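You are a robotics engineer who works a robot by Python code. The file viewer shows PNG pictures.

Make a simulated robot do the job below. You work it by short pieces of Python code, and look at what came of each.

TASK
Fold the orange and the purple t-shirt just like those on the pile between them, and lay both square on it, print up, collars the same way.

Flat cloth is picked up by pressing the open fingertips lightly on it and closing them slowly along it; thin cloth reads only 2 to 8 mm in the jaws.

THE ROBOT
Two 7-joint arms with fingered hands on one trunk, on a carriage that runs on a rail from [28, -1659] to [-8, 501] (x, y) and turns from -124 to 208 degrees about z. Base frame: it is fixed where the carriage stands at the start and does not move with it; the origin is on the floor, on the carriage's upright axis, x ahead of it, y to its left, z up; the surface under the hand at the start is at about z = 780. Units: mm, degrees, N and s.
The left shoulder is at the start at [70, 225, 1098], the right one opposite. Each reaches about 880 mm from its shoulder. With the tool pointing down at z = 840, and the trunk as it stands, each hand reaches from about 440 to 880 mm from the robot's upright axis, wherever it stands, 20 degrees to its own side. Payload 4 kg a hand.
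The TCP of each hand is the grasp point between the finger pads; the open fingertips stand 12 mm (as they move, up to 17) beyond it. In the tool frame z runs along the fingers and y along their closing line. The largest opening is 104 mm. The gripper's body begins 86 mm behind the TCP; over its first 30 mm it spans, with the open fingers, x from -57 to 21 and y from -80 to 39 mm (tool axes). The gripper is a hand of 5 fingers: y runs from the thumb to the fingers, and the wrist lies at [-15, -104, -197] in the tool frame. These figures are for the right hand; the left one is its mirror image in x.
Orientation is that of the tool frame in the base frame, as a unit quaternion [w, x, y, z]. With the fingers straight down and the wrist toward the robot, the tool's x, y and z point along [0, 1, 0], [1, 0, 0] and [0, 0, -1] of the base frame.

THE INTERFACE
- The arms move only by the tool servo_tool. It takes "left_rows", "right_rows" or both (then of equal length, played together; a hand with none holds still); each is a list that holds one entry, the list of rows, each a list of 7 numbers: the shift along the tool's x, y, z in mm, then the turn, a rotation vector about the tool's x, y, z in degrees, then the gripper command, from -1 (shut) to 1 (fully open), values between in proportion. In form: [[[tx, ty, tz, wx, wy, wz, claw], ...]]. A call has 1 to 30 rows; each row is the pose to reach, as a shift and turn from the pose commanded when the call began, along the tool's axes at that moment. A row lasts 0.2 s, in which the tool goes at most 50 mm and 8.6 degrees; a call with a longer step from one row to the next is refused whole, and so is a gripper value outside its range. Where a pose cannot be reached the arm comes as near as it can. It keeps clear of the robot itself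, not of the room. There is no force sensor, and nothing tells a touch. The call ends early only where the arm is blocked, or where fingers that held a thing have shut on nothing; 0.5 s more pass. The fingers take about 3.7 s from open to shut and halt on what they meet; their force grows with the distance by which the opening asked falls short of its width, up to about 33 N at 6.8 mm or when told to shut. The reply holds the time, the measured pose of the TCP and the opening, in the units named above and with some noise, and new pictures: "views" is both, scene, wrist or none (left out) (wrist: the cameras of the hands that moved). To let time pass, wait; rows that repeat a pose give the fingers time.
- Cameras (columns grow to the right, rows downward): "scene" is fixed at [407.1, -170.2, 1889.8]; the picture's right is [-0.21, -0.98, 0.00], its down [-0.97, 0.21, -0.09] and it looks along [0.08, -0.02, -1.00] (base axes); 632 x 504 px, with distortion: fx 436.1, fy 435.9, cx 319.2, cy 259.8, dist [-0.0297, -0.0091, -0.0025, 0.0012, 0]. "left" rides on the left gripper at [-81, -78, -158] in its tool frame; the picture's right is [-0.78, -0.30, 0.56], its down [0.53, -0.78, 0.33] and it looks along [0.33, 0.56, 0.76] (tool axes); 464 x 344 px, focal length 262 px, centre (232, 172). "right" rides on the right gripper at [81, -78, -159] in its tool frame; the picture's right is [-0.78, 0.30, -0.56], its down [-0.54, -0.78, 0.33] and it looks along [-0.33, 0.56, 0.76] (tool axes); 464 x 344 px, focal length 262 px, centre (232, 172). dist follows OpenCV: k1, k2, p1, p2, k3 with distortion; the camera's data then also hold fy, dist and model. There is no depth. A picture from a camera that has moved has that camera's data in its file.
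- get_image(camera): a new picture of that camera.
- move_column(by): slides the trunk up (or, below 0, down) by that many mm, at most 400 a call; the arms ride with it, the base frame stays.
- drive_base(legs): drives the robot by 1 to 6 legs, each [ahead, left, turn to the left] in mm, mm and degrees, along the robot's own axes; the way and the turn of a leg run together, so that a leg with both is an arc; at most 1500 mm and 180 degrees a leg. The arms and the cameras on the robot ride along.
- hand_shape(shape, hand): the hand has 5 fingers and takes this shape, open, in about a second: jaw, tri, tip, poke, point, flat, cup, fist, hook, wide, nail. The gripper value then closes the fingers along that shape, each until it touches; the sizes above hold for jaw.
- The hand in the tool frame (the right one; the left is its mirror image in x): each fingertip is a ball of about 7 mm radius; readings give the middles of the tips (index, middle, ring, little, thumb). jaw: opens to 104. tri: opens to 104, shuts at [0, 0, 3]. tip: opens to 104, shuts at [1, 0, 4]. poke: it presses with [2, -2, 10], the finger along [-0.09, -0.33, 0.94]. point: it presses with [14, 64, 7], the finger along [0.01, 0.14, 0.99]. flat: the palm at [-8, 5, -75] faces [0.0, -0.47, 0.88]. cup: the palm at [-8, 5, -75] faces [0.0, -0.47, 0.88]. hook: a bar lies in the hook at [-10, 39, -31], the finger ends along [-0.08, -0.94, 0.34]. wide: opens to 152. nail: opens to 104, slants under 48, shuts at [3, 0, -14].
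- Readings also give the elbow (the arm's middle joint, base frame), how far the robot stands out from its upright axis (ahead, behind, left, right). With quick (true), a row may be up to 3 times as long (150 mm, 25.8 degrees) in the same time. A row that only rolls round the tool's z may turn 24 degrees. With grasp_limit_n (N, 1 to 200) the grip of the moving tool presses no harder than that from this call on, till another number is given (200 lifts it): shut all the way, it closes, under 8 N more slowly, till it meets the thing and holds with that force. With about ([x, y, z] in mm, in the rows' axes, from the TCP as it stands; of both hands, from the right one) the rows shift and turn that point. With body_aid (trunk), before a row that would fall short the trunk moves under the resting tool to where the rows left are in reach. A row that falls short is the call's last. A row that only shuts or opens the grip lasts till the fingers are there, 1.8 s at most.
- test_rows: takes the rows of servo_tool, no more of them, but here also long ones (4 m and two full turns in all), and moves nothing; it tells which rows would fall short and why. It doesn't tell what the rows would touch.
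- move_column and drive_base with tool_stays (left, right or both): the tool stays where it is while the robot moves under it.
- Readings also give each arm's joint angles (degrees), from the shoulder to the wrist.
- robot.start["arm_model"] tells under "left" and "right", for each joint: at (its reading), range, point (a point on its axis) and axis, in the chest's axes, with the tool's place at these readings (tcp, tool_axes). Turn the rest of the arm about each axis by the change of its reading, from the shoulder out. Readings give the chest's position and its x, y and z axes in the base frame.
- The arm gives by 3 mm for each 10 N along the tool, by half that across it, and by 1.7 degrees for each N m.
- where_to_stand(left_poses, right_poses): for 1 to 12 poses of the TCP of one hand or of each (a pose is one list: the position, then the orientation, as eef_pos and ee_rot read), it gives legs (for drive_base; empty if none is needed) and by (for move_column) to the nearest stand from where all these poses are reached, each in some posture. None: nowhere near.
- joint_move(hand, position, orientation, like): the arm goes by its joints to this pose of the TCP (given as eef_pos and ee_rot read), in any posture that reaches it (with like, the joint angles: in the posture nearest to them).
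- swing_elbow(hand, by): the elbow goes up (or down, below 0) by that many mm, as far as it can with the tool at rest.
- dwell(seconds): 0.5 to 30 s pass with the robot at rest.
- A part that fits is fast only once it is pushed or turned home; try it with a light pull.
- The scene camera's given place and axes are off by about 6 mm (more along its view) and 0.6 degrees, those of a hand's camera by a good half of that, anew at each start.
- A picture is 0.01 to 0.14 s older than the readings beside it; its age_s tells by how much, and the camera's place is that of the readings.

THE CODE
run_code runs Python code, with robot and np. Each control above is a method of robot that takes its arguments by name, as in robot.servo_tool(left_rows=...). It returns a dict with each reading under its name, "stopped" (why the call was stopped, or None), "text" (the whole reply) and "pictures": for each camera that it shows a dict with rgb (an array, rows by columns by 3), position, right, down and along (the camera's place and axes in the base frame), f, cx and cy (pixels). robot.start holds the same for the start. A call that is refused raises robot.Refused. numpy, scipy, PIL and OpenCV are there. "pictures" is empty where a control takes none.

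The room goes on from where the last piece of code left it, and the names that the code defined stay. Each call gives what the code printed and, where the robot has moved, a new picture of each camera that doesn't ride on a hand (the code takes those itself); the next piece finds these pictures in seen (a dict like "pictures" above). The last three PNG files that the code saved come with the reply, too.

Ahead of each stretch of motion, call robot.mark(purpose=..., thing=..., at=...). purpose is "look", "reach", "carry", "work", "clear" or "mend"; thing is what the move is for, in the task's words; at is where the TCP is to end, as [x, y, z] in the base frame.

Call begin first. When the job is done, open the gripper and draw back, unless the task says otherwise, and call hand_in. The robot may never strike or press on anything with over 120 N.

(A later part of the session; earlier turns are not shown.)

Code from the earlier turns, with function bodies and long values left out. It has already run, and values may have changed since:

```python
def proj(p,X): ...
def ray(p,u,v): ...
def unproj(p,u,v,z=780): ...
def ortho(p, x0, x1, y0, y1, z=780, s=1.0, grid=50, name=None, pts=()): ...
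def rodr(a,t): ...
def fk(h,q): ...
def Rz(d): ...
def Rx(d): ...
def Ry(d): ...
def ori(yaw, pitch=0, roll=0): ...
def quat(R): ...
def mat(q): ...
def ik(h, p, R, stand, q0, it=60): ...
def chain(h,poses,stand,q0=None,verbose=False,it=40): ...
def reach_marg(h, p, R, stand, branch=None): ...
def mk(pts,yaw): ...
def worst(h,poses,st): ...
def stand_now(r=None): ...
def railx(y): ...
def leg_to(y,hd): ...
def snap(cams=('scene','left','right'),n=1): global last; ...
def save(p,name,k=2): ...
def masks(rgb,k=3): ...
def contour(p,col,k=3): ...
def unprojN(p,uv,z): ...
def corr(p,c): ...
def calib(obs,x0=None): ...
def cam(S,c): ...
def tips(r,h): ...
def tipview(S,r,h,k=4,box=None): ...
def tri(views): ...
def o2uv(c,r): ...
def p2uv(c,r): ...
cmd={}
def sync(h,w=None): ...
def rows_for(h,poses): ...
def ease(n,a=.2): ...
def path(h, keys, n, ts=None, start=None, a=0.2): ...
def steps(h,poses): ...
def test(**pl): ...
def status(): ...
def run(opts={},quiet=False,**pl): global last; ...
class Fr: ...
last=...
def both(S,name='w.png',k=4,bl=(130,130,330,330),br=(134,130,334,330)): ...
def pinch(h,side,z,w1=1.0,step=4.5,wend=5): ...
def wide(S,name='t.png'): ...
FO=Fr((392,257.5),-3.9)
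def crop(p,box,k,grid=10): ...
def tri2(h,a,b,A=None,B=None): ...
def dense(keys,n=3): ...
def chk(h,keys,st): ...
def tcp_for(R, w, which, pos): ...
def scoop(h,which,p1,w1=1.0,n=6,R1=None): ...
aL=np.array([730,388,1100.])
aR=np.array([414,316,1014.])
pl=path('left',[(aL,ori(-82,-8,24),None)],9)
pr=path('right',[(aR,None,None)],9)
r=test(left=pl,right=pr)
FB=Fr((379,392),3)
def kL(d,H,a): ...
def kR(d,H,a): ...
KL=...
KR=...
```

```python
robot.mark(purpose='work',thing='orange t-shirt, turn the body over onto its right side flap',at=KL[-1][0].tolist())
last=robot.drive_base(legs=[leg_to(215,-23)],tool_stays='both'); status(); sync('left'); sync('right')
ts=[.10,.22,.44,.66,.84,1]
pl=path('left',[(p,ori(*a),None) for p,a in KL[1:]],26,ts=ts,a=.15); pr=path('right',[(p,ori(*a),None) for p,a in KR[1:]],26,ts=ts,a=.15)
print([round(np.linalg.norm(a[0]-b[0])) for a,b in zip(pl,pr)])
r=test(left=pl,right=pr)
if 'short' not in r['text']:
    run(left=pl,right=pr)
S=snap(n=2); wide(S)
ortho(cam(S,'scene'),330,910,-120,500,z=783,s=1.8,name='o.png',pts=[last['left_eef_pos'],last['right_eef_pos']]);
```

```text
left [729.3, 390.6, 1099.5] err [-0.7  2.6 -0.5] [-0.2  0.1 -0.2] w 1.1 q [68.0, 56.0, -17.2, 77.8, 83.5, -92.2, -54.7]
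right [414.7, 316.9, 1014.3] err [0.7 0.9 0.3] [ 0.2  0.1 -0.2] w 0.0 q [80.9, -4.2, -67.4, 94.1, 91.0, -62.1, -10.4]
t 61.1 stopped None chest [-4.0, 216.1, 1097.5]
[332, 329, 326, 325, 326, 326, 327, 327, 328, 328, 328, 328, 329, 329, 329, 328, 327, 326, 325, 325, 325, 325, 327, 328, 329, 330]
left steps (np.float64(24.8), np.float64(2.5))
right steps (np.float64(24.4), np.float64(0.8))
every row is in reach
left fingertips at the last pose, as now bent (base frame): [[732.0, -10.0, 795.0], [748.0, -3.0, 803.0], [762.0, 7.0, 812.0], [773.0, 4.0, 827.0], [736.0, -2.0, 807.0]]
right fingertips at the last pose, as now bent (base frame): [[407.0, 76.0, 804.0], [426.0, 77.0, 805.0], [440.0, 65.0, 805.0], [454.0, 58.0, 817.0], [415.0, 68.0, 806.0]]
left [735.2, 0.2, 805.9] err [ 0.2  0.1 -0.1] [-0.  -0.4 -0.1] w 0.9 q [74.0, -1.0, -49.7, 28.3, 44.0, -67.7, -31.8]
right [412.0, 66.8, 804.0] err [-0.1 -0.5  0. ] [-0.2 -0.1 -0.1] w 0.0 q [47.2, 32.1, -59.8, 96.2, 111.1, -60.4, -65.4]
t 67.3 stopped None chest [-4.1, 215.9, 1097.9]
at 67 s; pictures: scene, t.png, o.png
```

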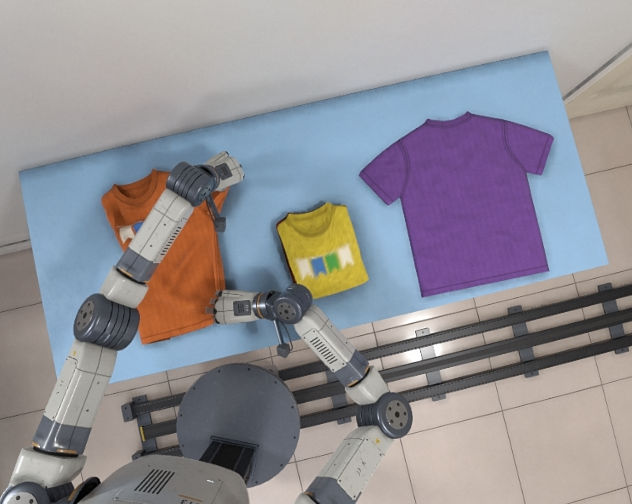

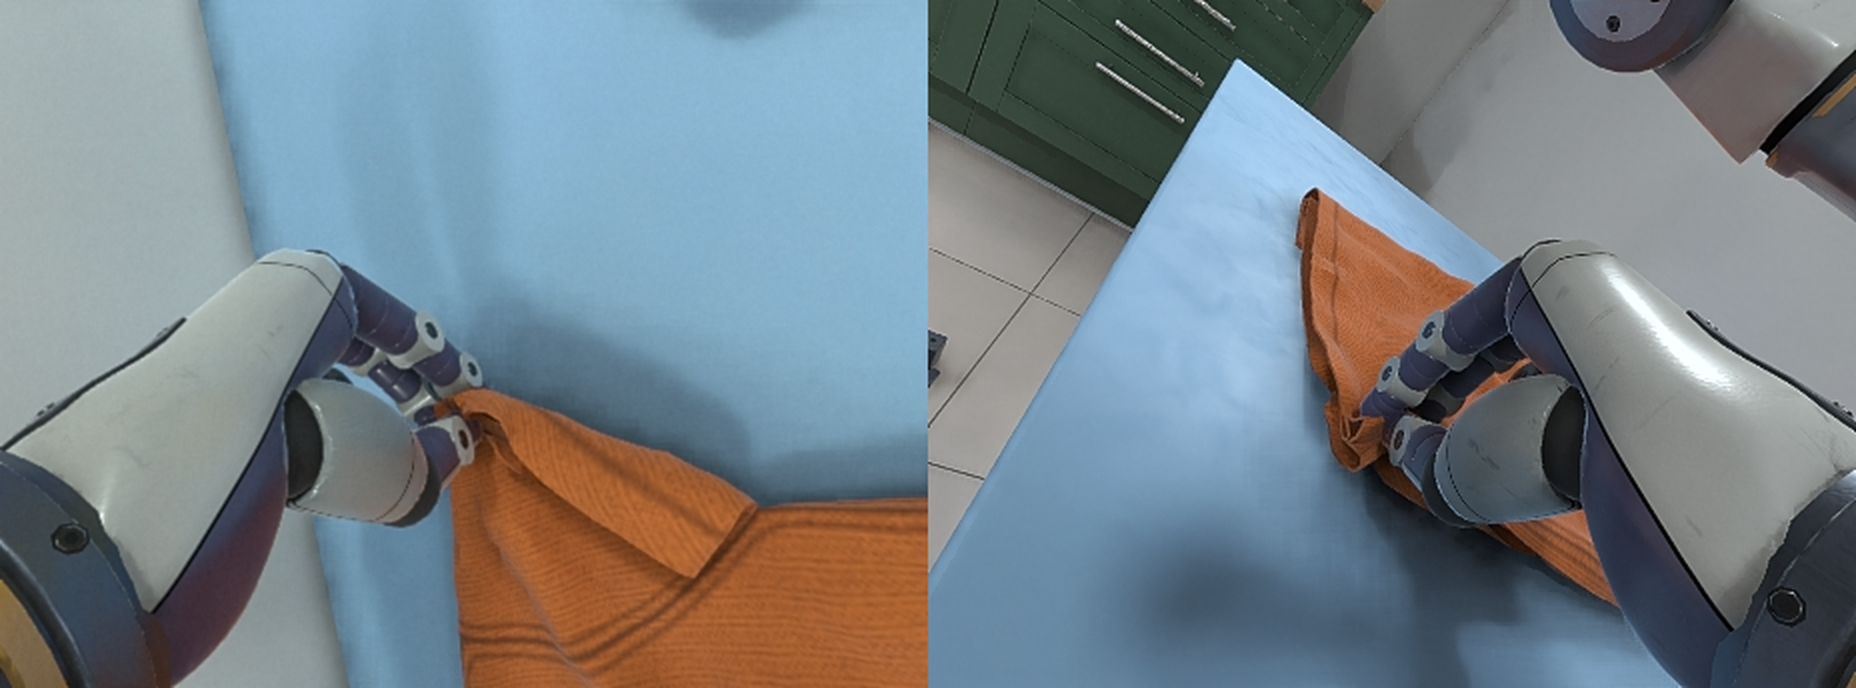

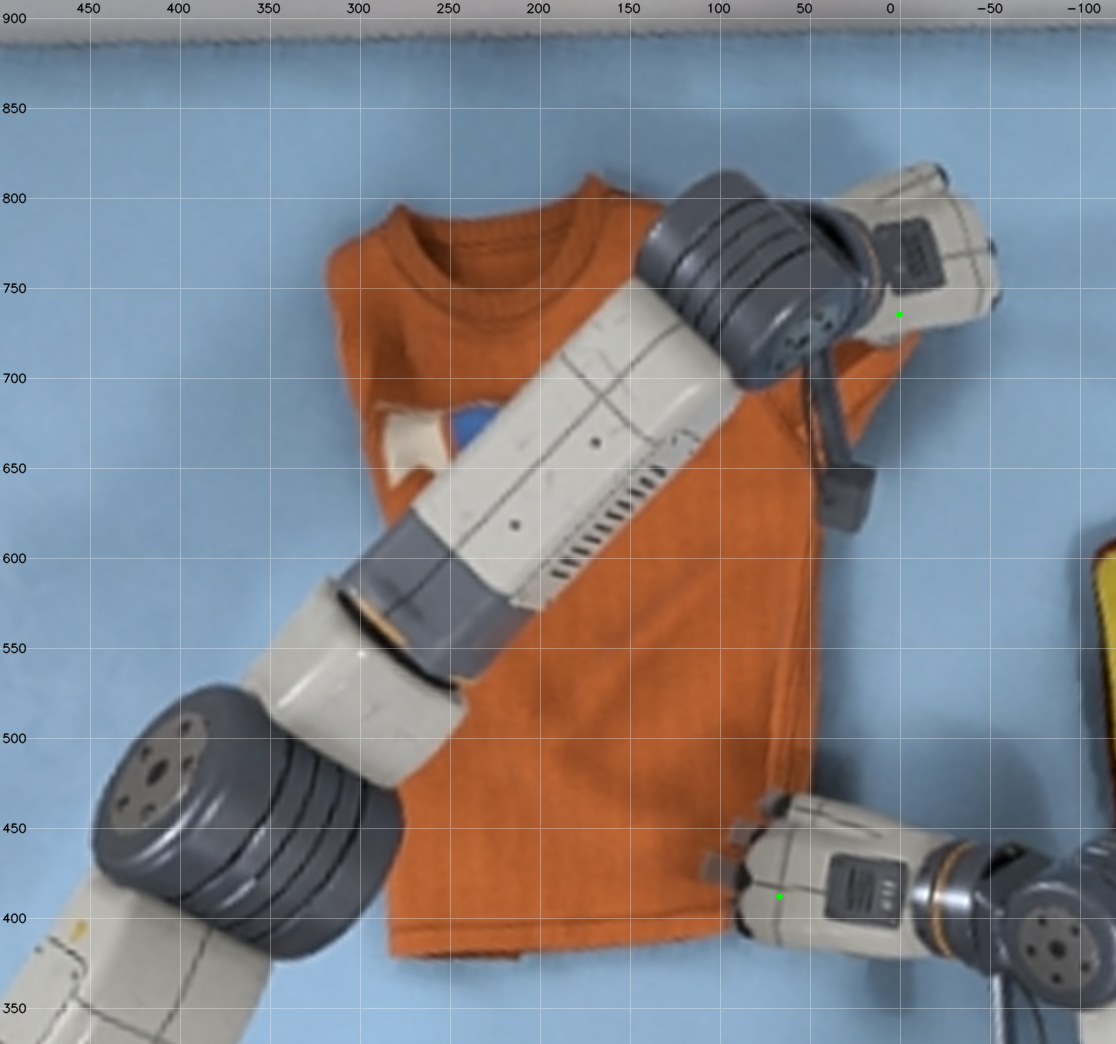

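```python
pL=cmd['left'][0]; pR=cmd['right'][0]
hL=np.array([755,125,900.]); hR=np.array([390,85,900.])
pl=path('left',[(pL+[0,-3,-2],None,18),(pL+[0,-4,30],None,36),(hL,ori(-75,0,12),44)],17,ts=[.22,.45,1],a=.1)
pr=path('right',[(pR+[0,-3,-1],None,18),(pR+[0,-6,30],None,36),(hR,ori(80,-8),44)],17,ts=[.22,.45,1],a=.1)
r=test(left=pl,right=pr)
if 'short' not in r['text']:
    robot.mark(purpose='reach',thing='orange t-shirt, second side fold line',at=hL.tolist())
    run(left=pl,right=pr)
S=snap(n=3); wide(S)
ortho(cam(S,'scene'),330,910,-120,500,z=783,s=1.8,name='o.png',pts=[last['left_eef_pos'],last['right_eef_pos']]);
ortho(cam(S,'right'),330,910,-120,500,z=783,s=1.8,name='o2.png',pts=[last['left_eef_pos'],last['right_eef_pos']]);
```

```text
left steps (np.float64(23.7), np.float64(2.0))
right steps (np.float64(11.3), np.float64(2.3))
every row is in reach
left fingertips at the last pose, as now bent (base frame): [[751.0, 112.0, 894.0], [768.0, 120.0, 899.0], [782.0, 131.0, 905.0], [794.0, 133.0, 921.0], [755.0, 123.0, 902.0]]
right fingertips at the last pose, as now bent (base frame): [[385.0, 93.0, 897.0], [404.0, 94.0, 897.0], [418.0, 82.0, 900.0], [432.0, 78.0, 913.0], [393.0, 86.0, 901.0]]
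left [755.0, 125.0, 899.7] err [ 0.   0.  -0.3] [ 0.3 -0.1  0. ] w 43.3 q [66.1, 26.2, -38.7, 63.9, 60.9, -75.3, -35.7]
right [389.7, 84.8, 900.1] err [-0.3 -0.2  0.1] [-0.1  0.  -0. ] w 40.9 q [68.0, 30.3, -66.6, 110.2, 97.5, -67.6, -30.2]
t 71.8 stopped None chest [-4.0, 215.9, 1097.5]
at 72 s; pictures: scene, t.png, o.png, o2.png
```

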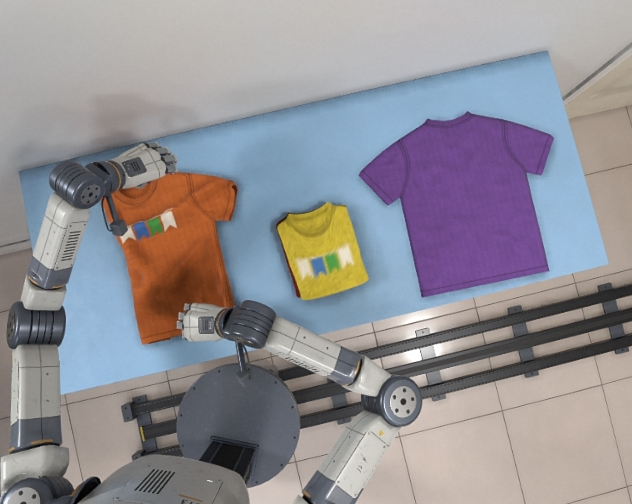

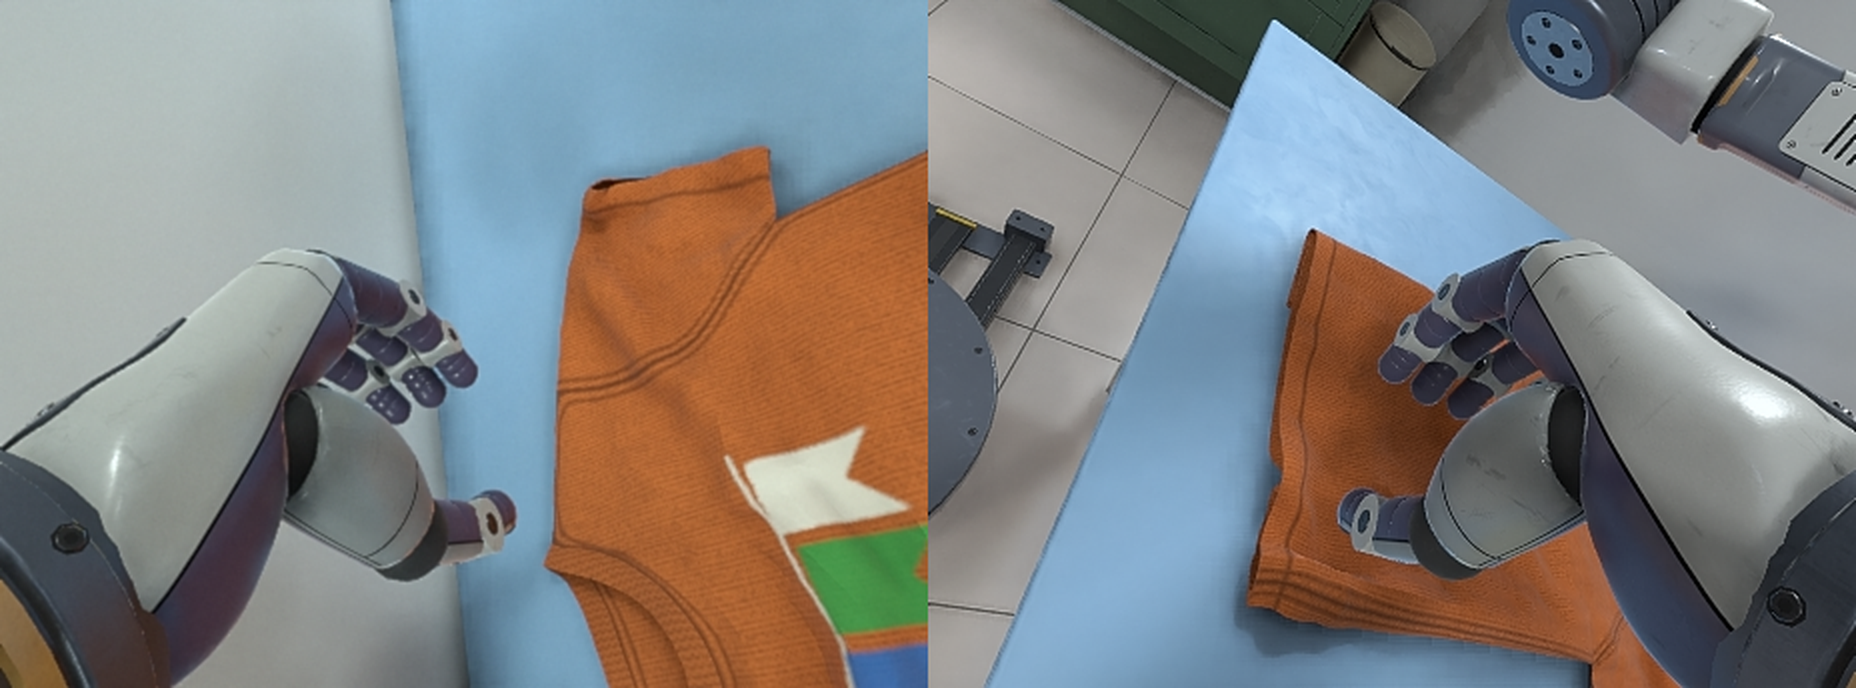

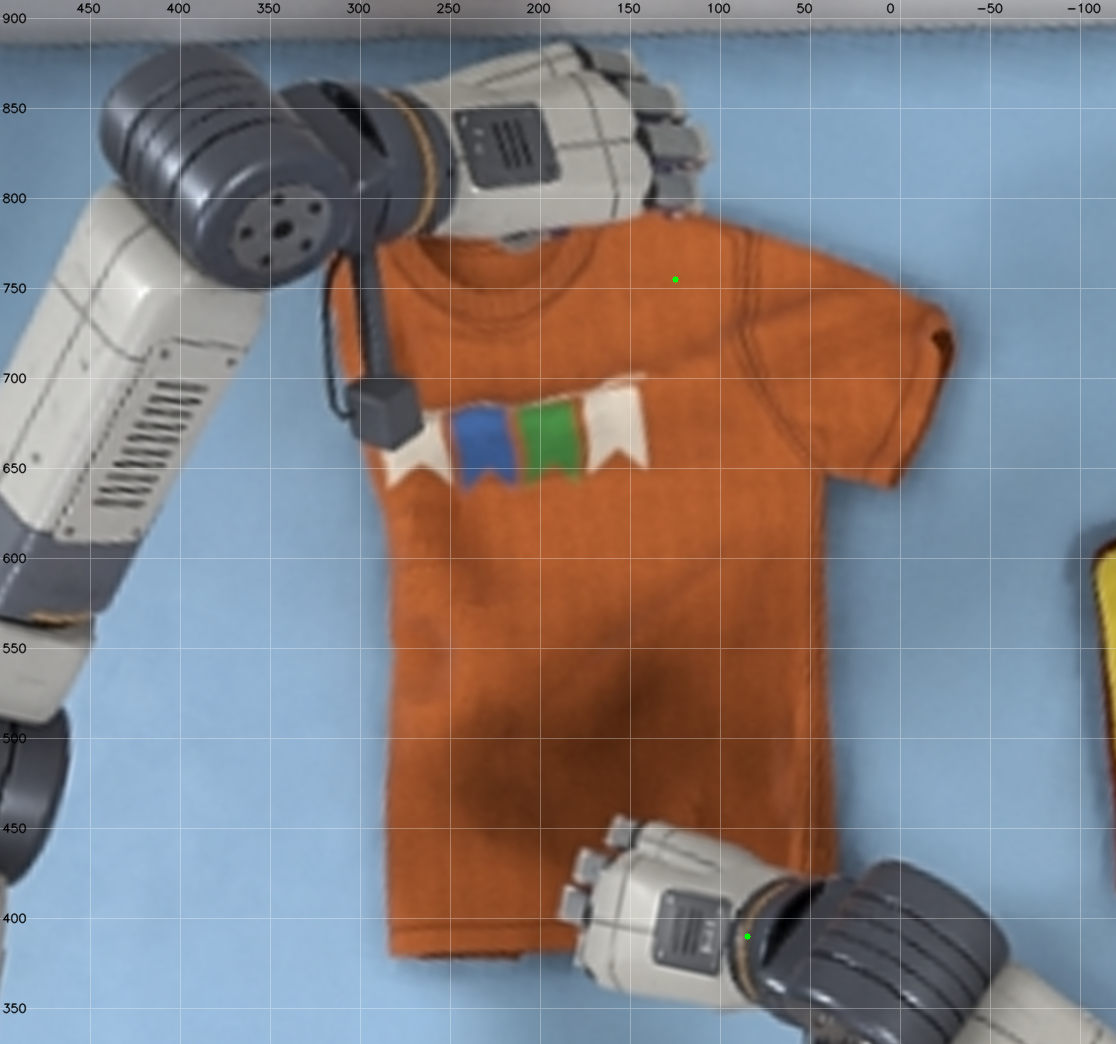

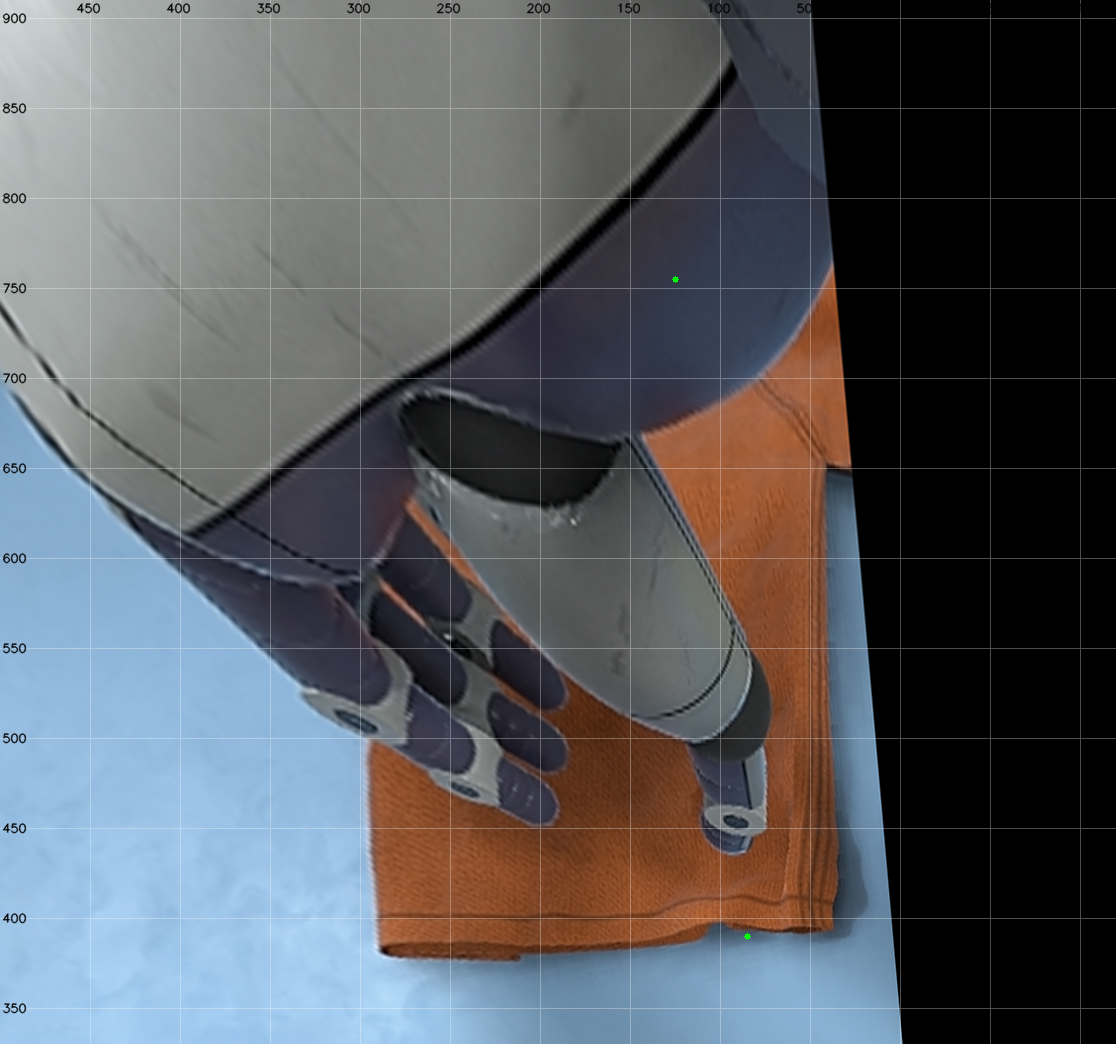

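```python
ortho(cam(S,'left'),600,880,-60,300,z=785,s=3,name='o.png',pts=[(768,132)]);
RL=ori(-78,-2,3); RR=ori(90,-2,0)
gL=np.array([768,132,791.3]); gR=np.array([408,104,791.3])
pl=path('left',[(gL+[0,0,25],RL,38),(gL,RL,38)],11,ts=[.65,1]); pr=path('right',[(gR+[0,0,25],RR,38),(gR,RR,38)],11,ts=[.65,1])
r=test(left=pl,right=pr)
```

```text
left steps (np.float64(15.9), np.float64(1.6))
right steps (np.float64(16.6), np.float64(1.9))
every row is in reach
left fingertips at the last pose, as now bent (base frame): [[768.0, 104.0, 788.0], [785.0, 107.0, 789.0], [801.0, 110.0, 793.0], [816.0, 112.0, 807.0], [762.0, 161.0, 788.0]]
right fingertips at the last pose, as now bent (base frame): [[402.0, 133.0, 788.0], [419.0, 133.0, 787.0], [435.0, 133.0, 792.0], [451.0, 134.0, 804.0], [408.0, 75.0, 787.0]]
at 72 s; pictures: scene, o.png
```

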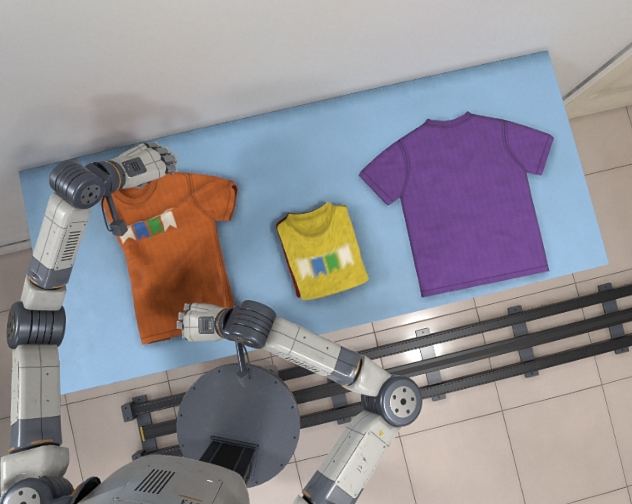

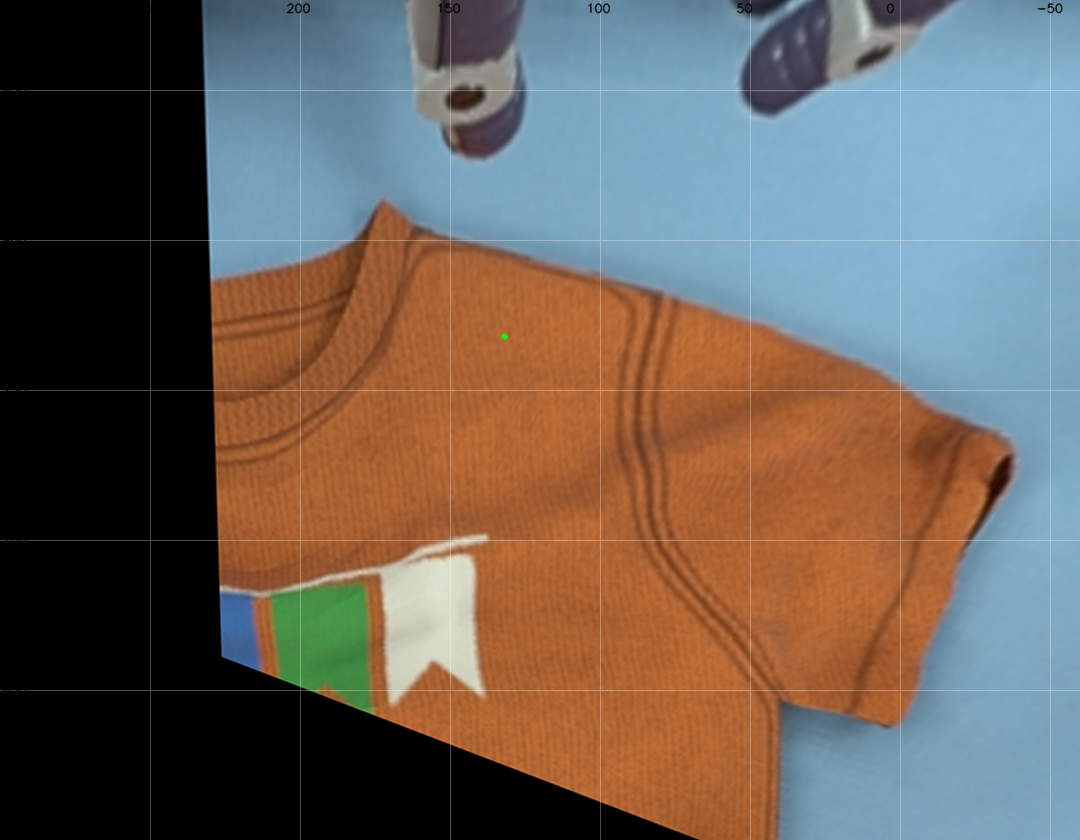

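```python
robot.mark(purpose='reach',thing='orange t-shirt, second side fold line',at=gL.tolist())
run(left=pl,right=pr)
def pinch2(sl,sr,zl,zr,w1=2.0):
    a=pinch('left',sl,zl,w1); b=pinch('right',sr,zr,w1); n=max(len(a),len(b))+1
    return dict(left=a+[a[-1]]*(n-len(a)),right=b+[b[-1]]*(n-len(b)))
robot.mark(purpose='work',thing='orange t-shirt, pinch the second side fold line',at=(gL+[-2,12,0]).tolist())
run(**pinch2(-.7,.7,790.8,790.8))
print(last['left_fingertips'],last['right_fingertips'])
S=snap(n=2); both(S); wide(S)
```

```text
left [767.4, 131.8, 793.7] err [-0.6 -0.2  2.4] [ 0.1 -0.2  0.1] w 39.6 q [62.9, 20.9, -34.9, 42.3, 69.0, -69.4, -54.1]
right [407.8, 103.4, 794.5] err [-0.2 -0.6  3.2] [-0.1  0.   0. ] w 36.7 q [63.3, 21.9, -75.2, 97.6, 92.9, -68.3, -45.7]
t 74.3 stopped None chest [-5.3, 216.2, 1097.8]
left [765.5, 143.0, 793.4] err [-0.1 -0.3  2.6] [-0.1 -0.1  0.1] w 4.6 q [61.5, 22.6, -34.3, 44.9, 69.4, -70.1, -53.7]
right [408.0, 115.8, 793.7] err [0.  0.2 2.9] [ 0.2 -0.   0. ] w 4.2 q [63.1, 20.5, -75.5, 97.5, 92.1, -67.8, -44.4]
t 77.0 stopped None chest [-4.9, 216.0, 1097.6]
[[-7.1, 11.5, 4.4], [11.4, 8.5, 3.4], [27.7, 4.7, 1.6], [42.9, 6.4, -12.4], [-0.1, 3.2, -2.7]] [[6.4, 12.8, 5.1], [-11.8, 10.4, 3.9], [-26.6, 5.2, -0.3], [-42.8, 5.7, -11.9], [2.1, -0.7, -0.5]]
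at 78 s; pictures: scene, w.png, t.png
```

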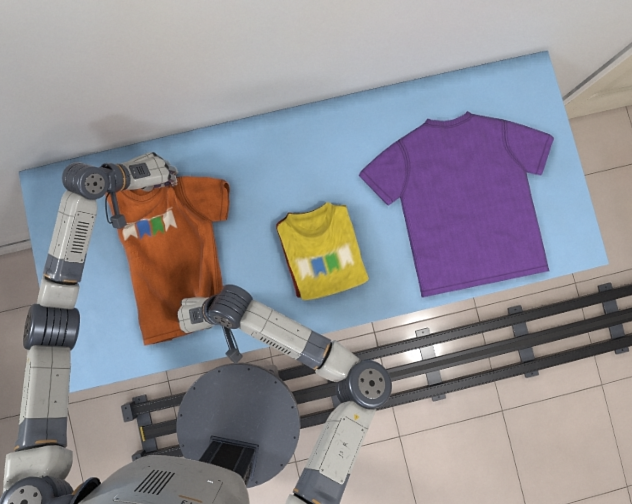

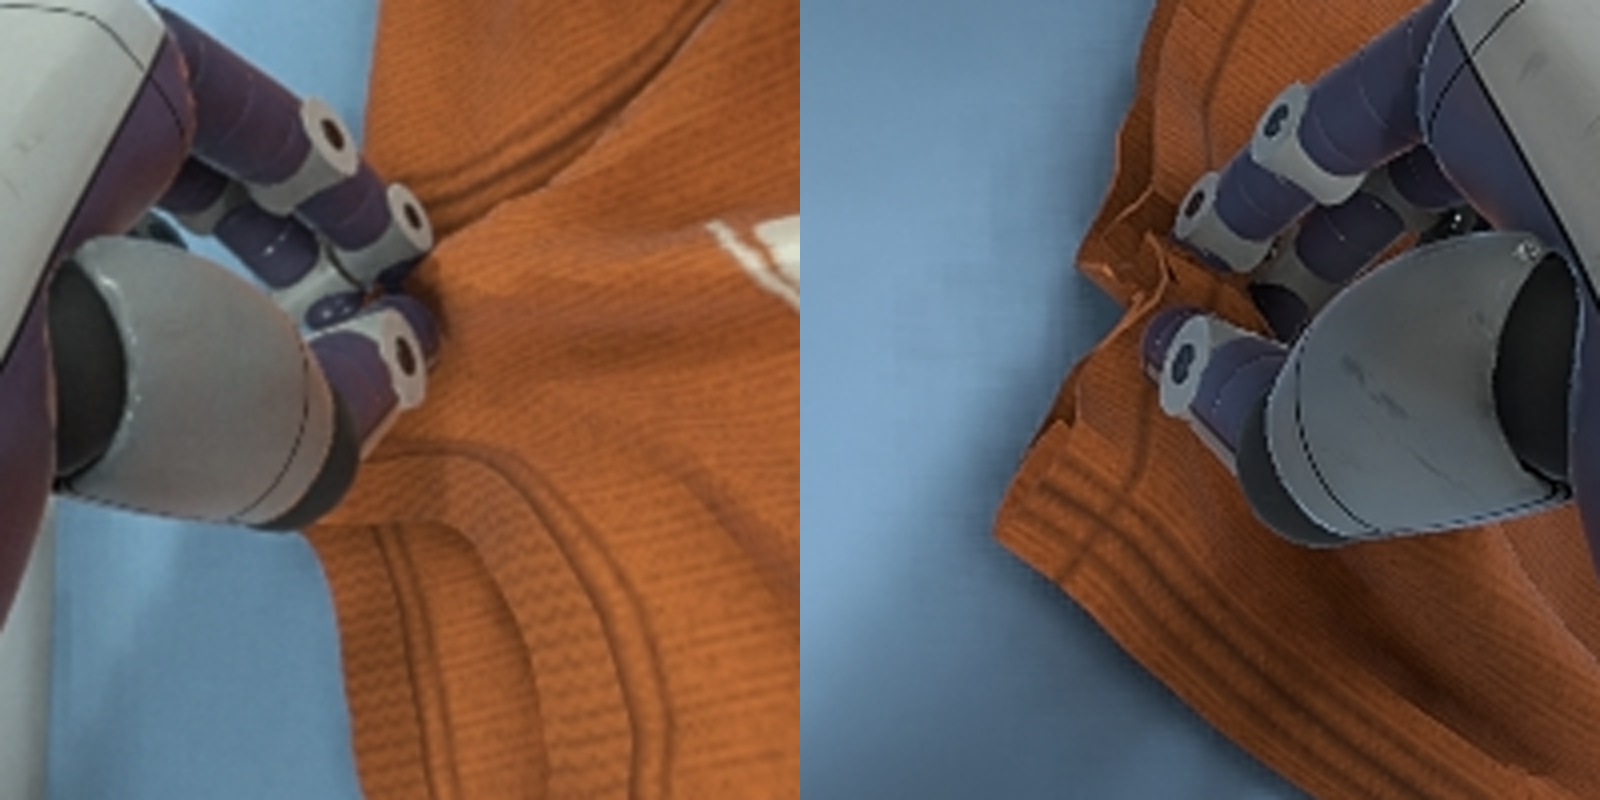

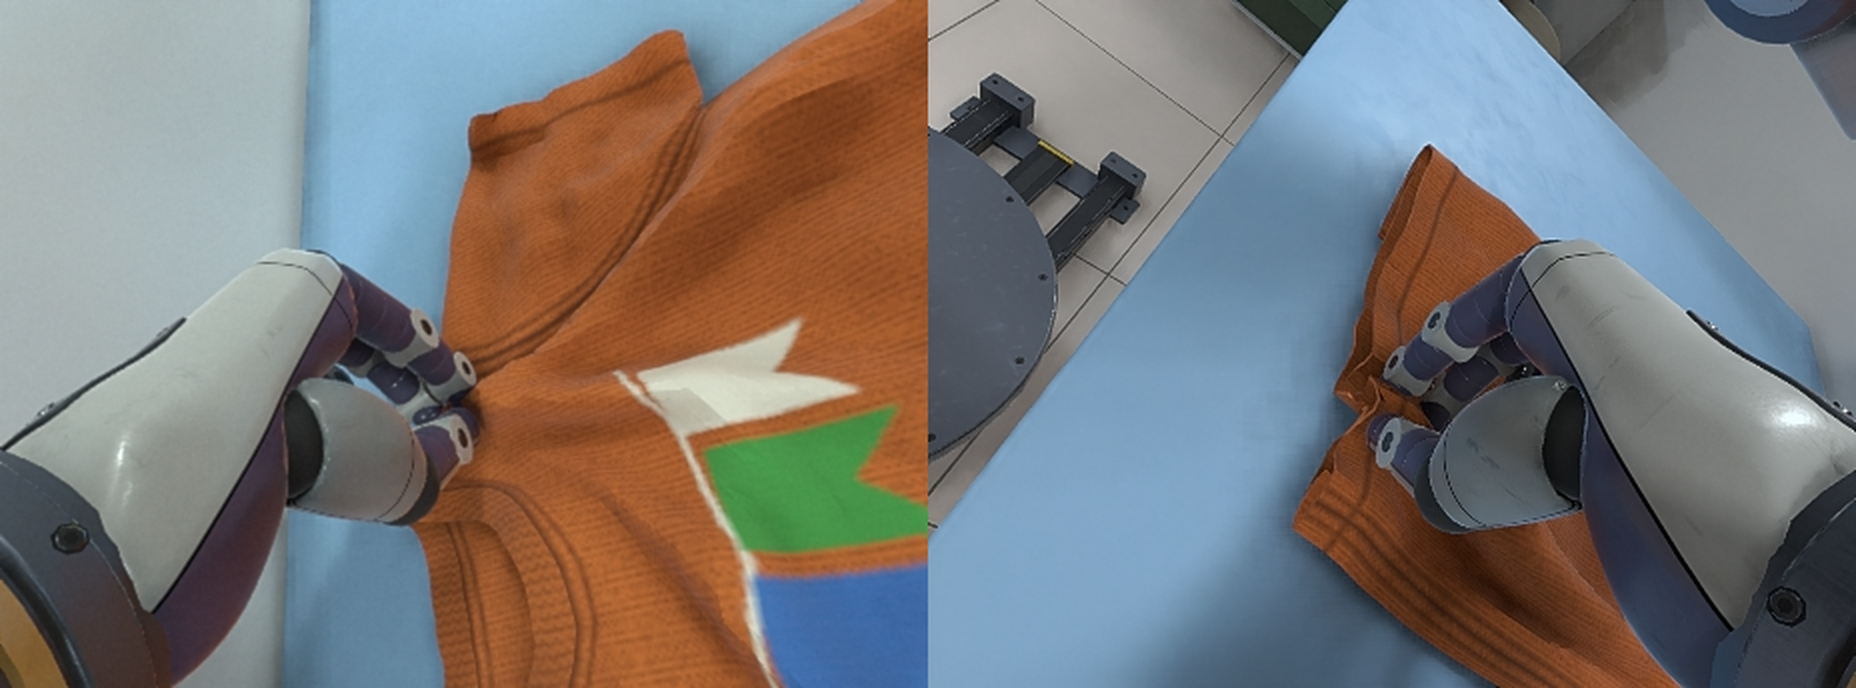

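```python
# fold B (left edge) runs from (408,284) to (765,318); d is the distance from it
def eL(d,H): return np.array([762+d*.09+8,318-d,781+H-8])
def eR(d,H): return np.array([400+d*.04-2,284-d,781+H-8])
pl=path('left',[(eL(158,70),ori(-78,-2,6),None)],6); pr=path('right',[(eR(158,70),None,None)],6)
print(pl[-1][0],pr[-1][0],np.linalg.norm(pl[-1][0]-pr[-1][0]),np.linalg.norm(cmd['left'][0]-cmd['right'][0]))
```

```text
[784.22 160.   843.  ] [404.32 126.   843.  ] 381.4184185379621 358.67353202696785
at 78 s; pictures: none, as the robot has not moved
```

```python
def eL(d,H): return np.array([765+d*.06,318-d,781+H-8])
def eR(d,H): return np.array([395+d*.06,284-d,781+H-8])
pl=path('left',[(eL(155,72),ori(-78,-2,6),None)],6); pr=path('right',[(eR(155,72),None,None)],6)
robot.mark(purpose='work',thing='orange t-shirt, fold the second side under',at=eL(172,24).tolist())
run(left=pl,right=pr)
S=snap(n=2); both(S); wide(S)
```

```text
left [774.1, 163.5, 845.3] err [-0.2  0.5  0.3] [-0.2 -0.  -0. ] w 1.1 q [63.9, 27.0, -35.5, 51.2, 70.3, -73.1, -50.6]
right [403.5, 128.7, 845.4] err [-0.8 -0.3  0.4] [-0.1  0.2  0.1] w 2.6 q [67.4, 19.1, -73.1, 100.7, 93.9, -70.9, -38.2]
t 79.4 stopped None chest [-4.1, 216.0, 1098.3]
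at 79 s; pictures: scene, w.png, t.png
```

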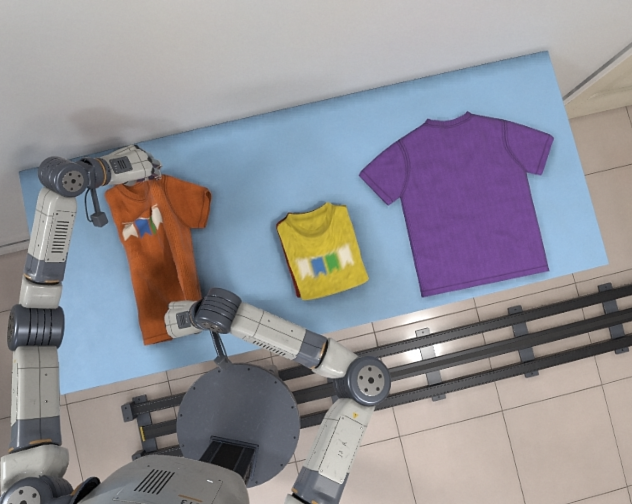

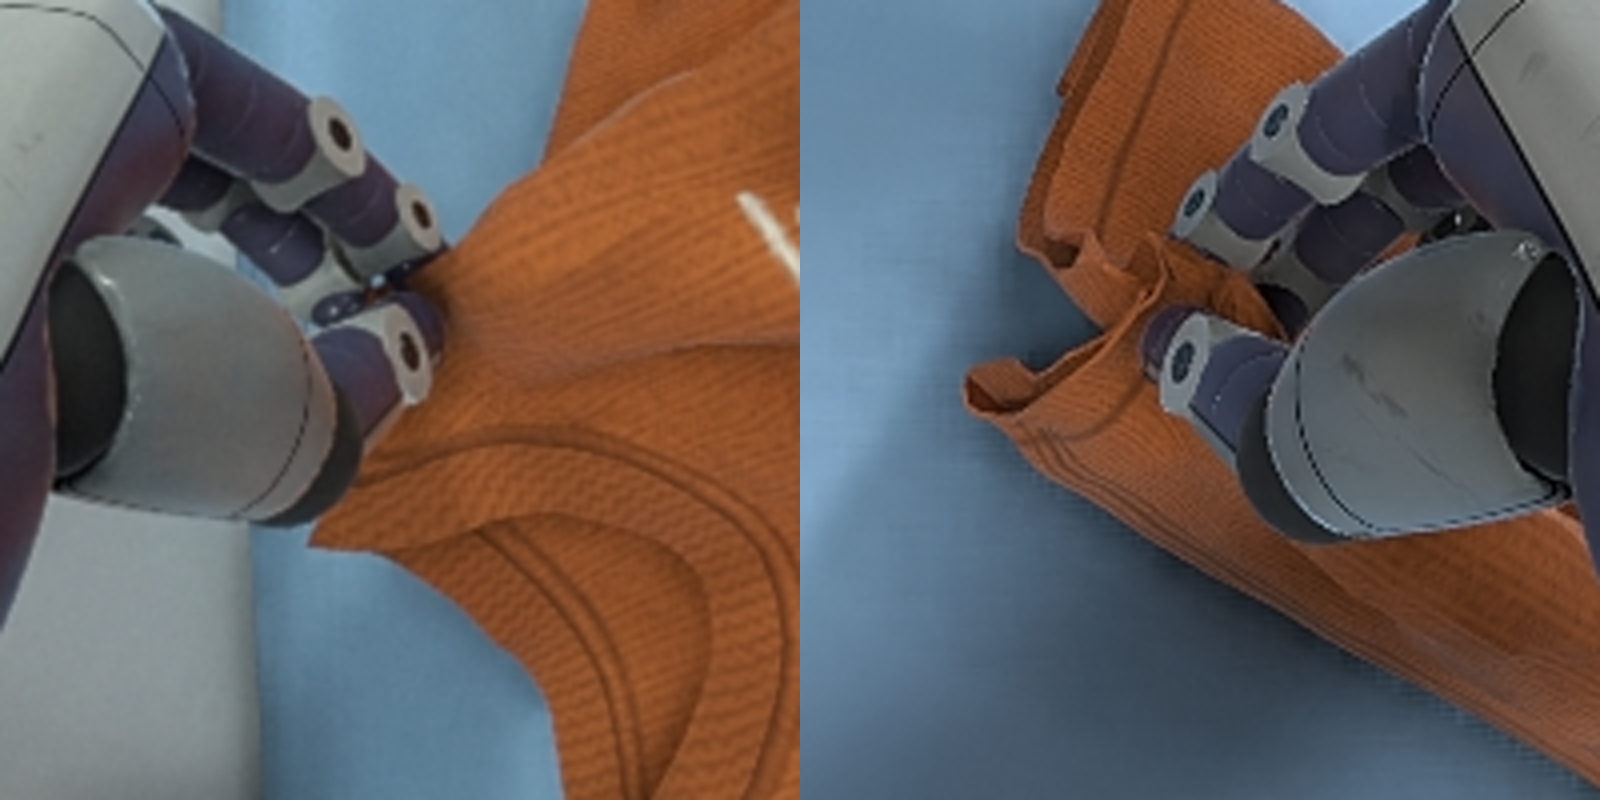

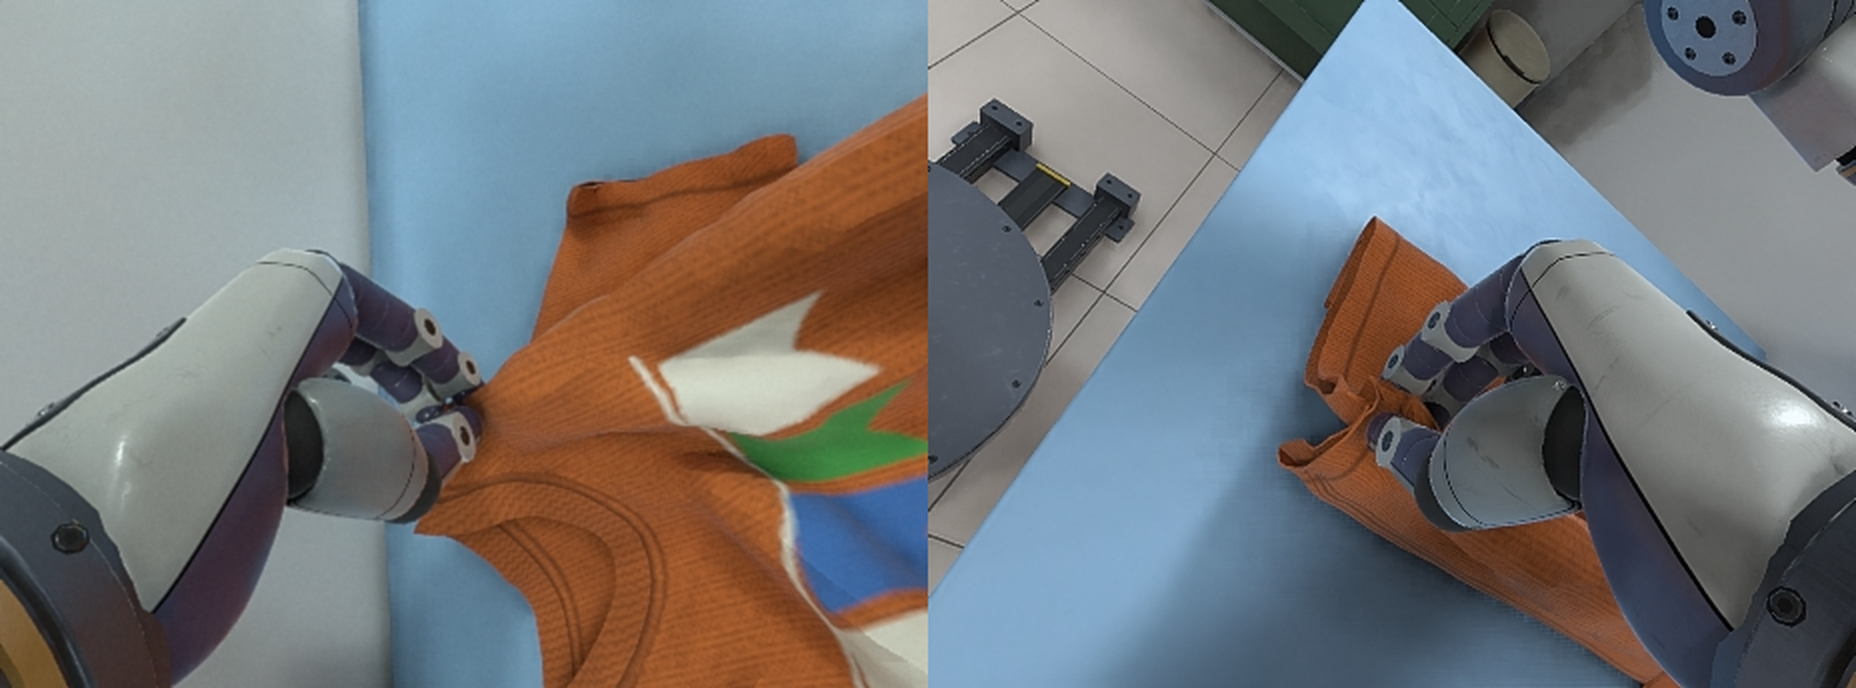

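```python
K=[(112,132),(55,172),(8,186)]
pl=path('left',[(eL(d,H),ori(-78,0,6+i*3),None) for i,(d,H) in enumerate(K)],13); pr=path('right',[(eR(d,H),ori(88,-4-3*i),None) for i,(d,H) in enumerate(K)],13)
r=test(left=pl,right=pr)
if 'short' not in r['text']:
    run(left=pl,right=pr)
S=snap(n=2); wide(S)
ortho(cam(S,'scene'),330,910,-60,560,z=783,s=1.8,name='o.png',pts=[last['left_eef_pos'],last['right_eef_pos']]);
```

```text
left steps (np.float64(18.2), np.float64(1.0))
right steps (np.float64(18.0), np.float64(1.0))
every row is in reach
left fingertips at the last pose, as now bent (base frame): [[761.0, 298.0, 953.0], [778.0, 304.0, 958.0], [793.0, 315.0, 964.0], [805.0, 315.0, 980.0], [765.0, 307.0, 961.0]]
right fingertips at the last pose, as now bent (base frame): [[391.0, 291.0, 957.0], [409.0, 285.0, 957.0], [423.0, 278.0, 960.0], [437.0, 276.0, 972.0], [393.0, 275.0, 960.0]]
left [765.3, 310.2, 959.2] err [-0.2  0.2  0.2] [-0.   0.3  0. ] w 1.1 q [65.6, 44.4, -29.1, 66.7, 74.8, -86.9, -51.0]
right [395.4, 275.5, 958.7] err [-0.1 -0.5 -0.3] [-0.1  0.1  0. ] w 2.6 q [75.9, 0.8, -69.6, 98.3, 92.6, -66.8, -18.7]
t 83.0 stopped None chest [-4.0, 215.9, 1098.0]
at 83 s; pictures: scene, t.png, o.png
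```

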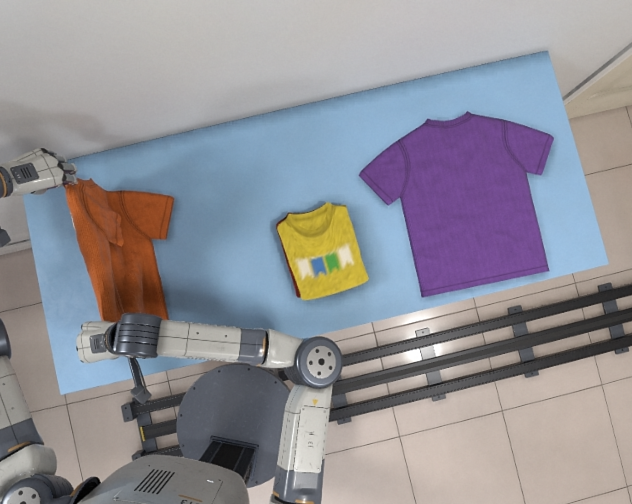

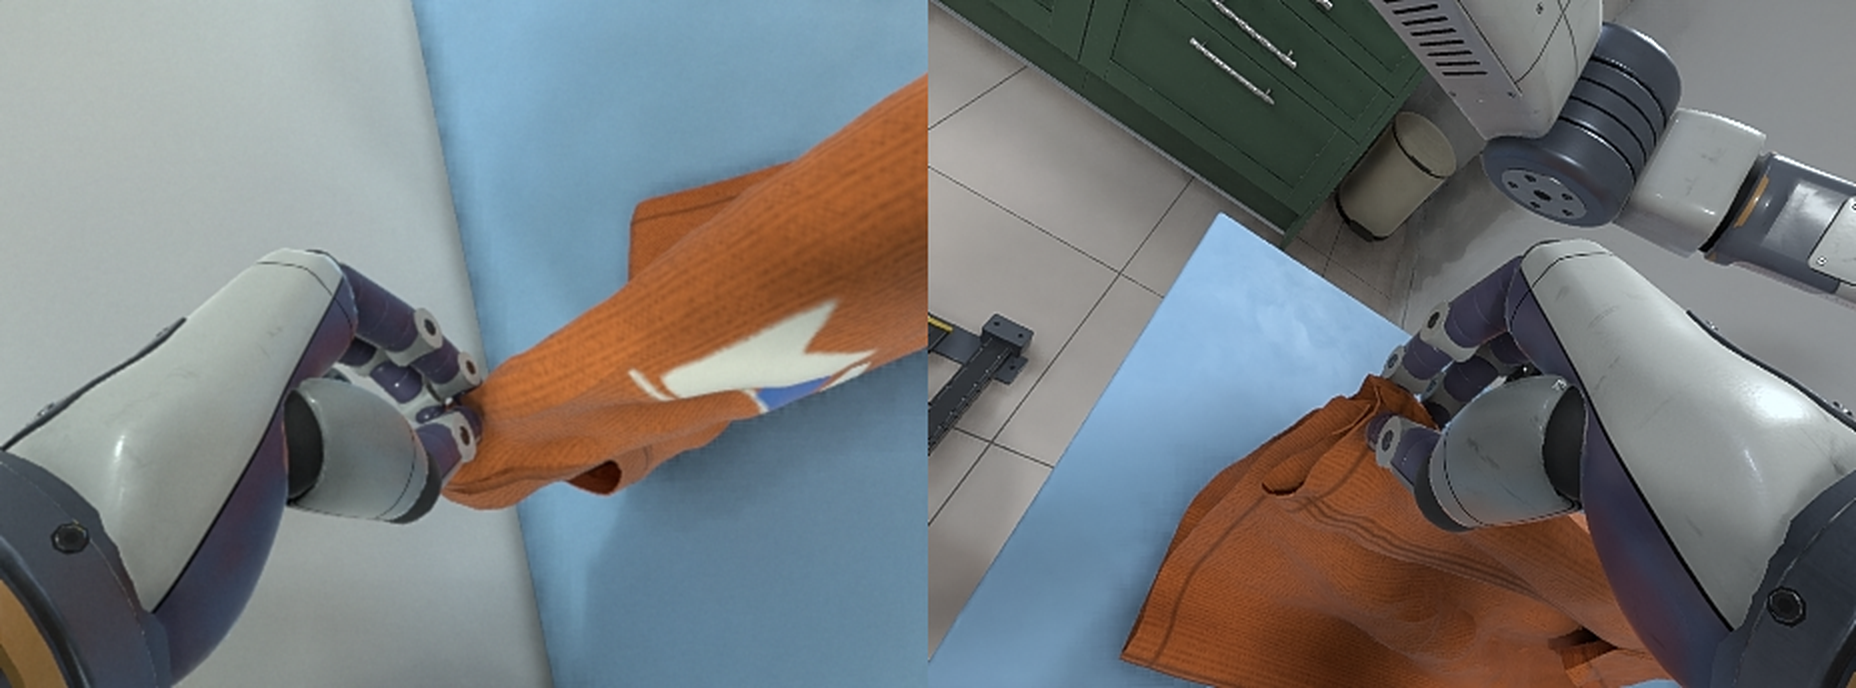

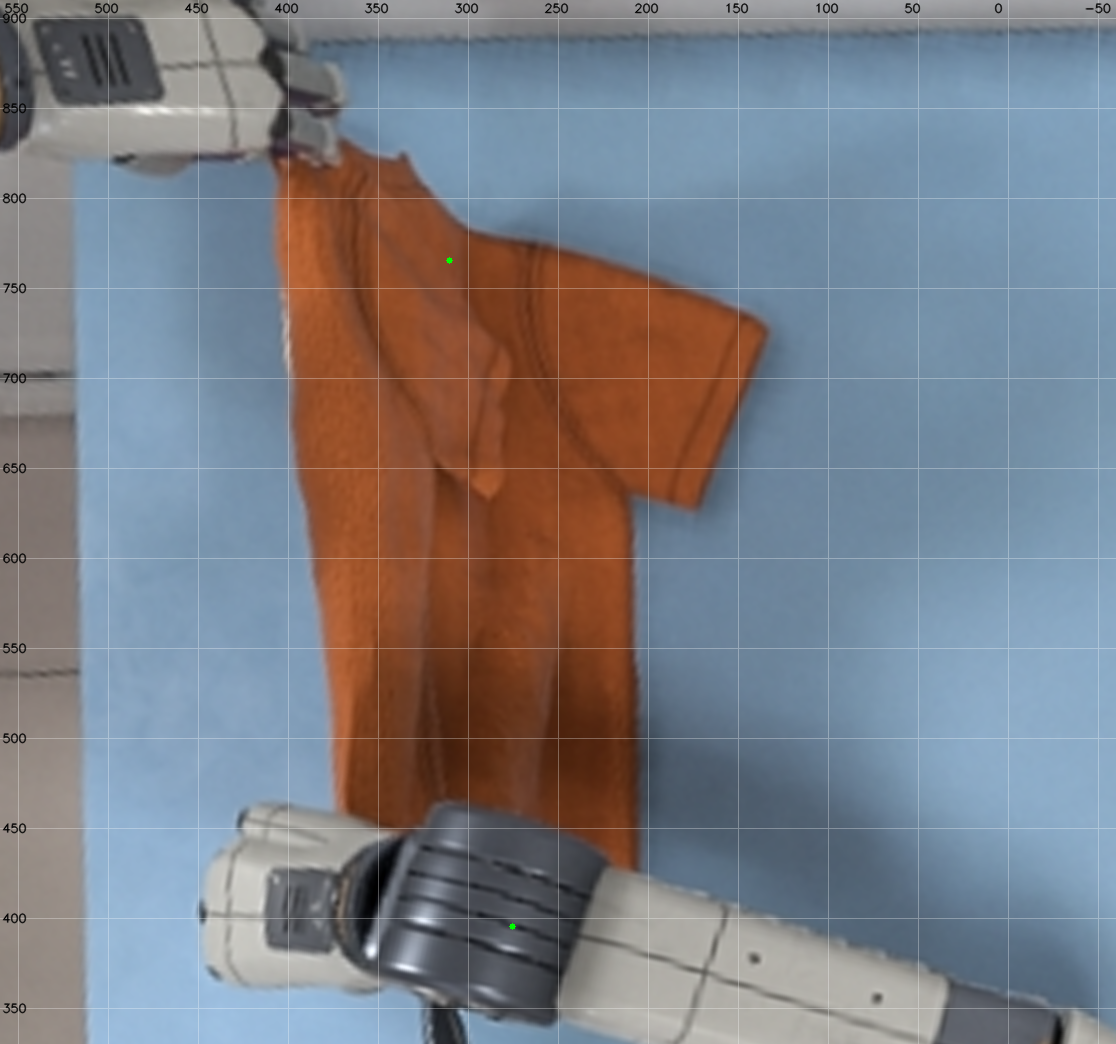

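```python
K=[(-22,194),(8,174),(50,128),(95,76),(135,44),(160,30)]
ts=[.13,.26,.46,.68,.87,1]
pl=path('left',[(eL(d,H),ori(-78,[0,2,6,12,18,22][i],13),None) for i,(d,H) in enumerate(K)],22,ts=ts,a=.15)
pr=path('right',[(eR(d,H),ori(88,[-10,-12,-15,-19,-23,-26][i]),None) for i,(d,H) in enumerate(K)],22,ts=ts,a=.15)
r=test(left=pl,right=pr)
if 'short' not in r['text']:
    run(left=pl,right=pr)
S=snap(n=2); wide(S)
ortho(cam(S,'scene'),330,910,-60,560,z=788,s=1.8,name='o.png',pts=[last['left_eef_pos'],last['right_eef_pos']]);
```

```text
left steps (np.float64(18.3), np.float64(1.6))
right steps (np.float64(18.3), np.float64(1.1))
every row is in reach
left fingertips at the last pose, as now bent (base frame): [[770.0, 149.0, 793.0], [786.0, 155.0, 799.0], [802.0, 161.0, 808.0], [815.0, 156.0, 822.0], [774.0, 155.0, 803.0]]
right fingertips at the last pose, as now bent (base frame): [[399.0, 139.0, 805.0], [418.0, 133.0, 803.0], [433.0, 125.0, 804.0], [446.0, 121.0, 816.0], [402.0, 123.0, 804.0]]
left [774.4, 158.7, 803.3] err [-0.2  0.7  0.3] [-0.2 -0.1 -0.1] w 0.9 q [70.8, 17.2, -48.4, 39.2, 53.6, -77.4, -48.8]
right [404.8, 123.6, 802.9] err [ 0.2 -0.4 -0.1] [0.1 0.1 0. ] w 2.4 q [50.3, 25.6, -65.0, 95.9, 108.2, -60.3, -62.5]
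t 88.2 stopped None chest [-4.0, 215.9, 1097.2]
at 88 s; pictures: scene, t.png, o.png
```

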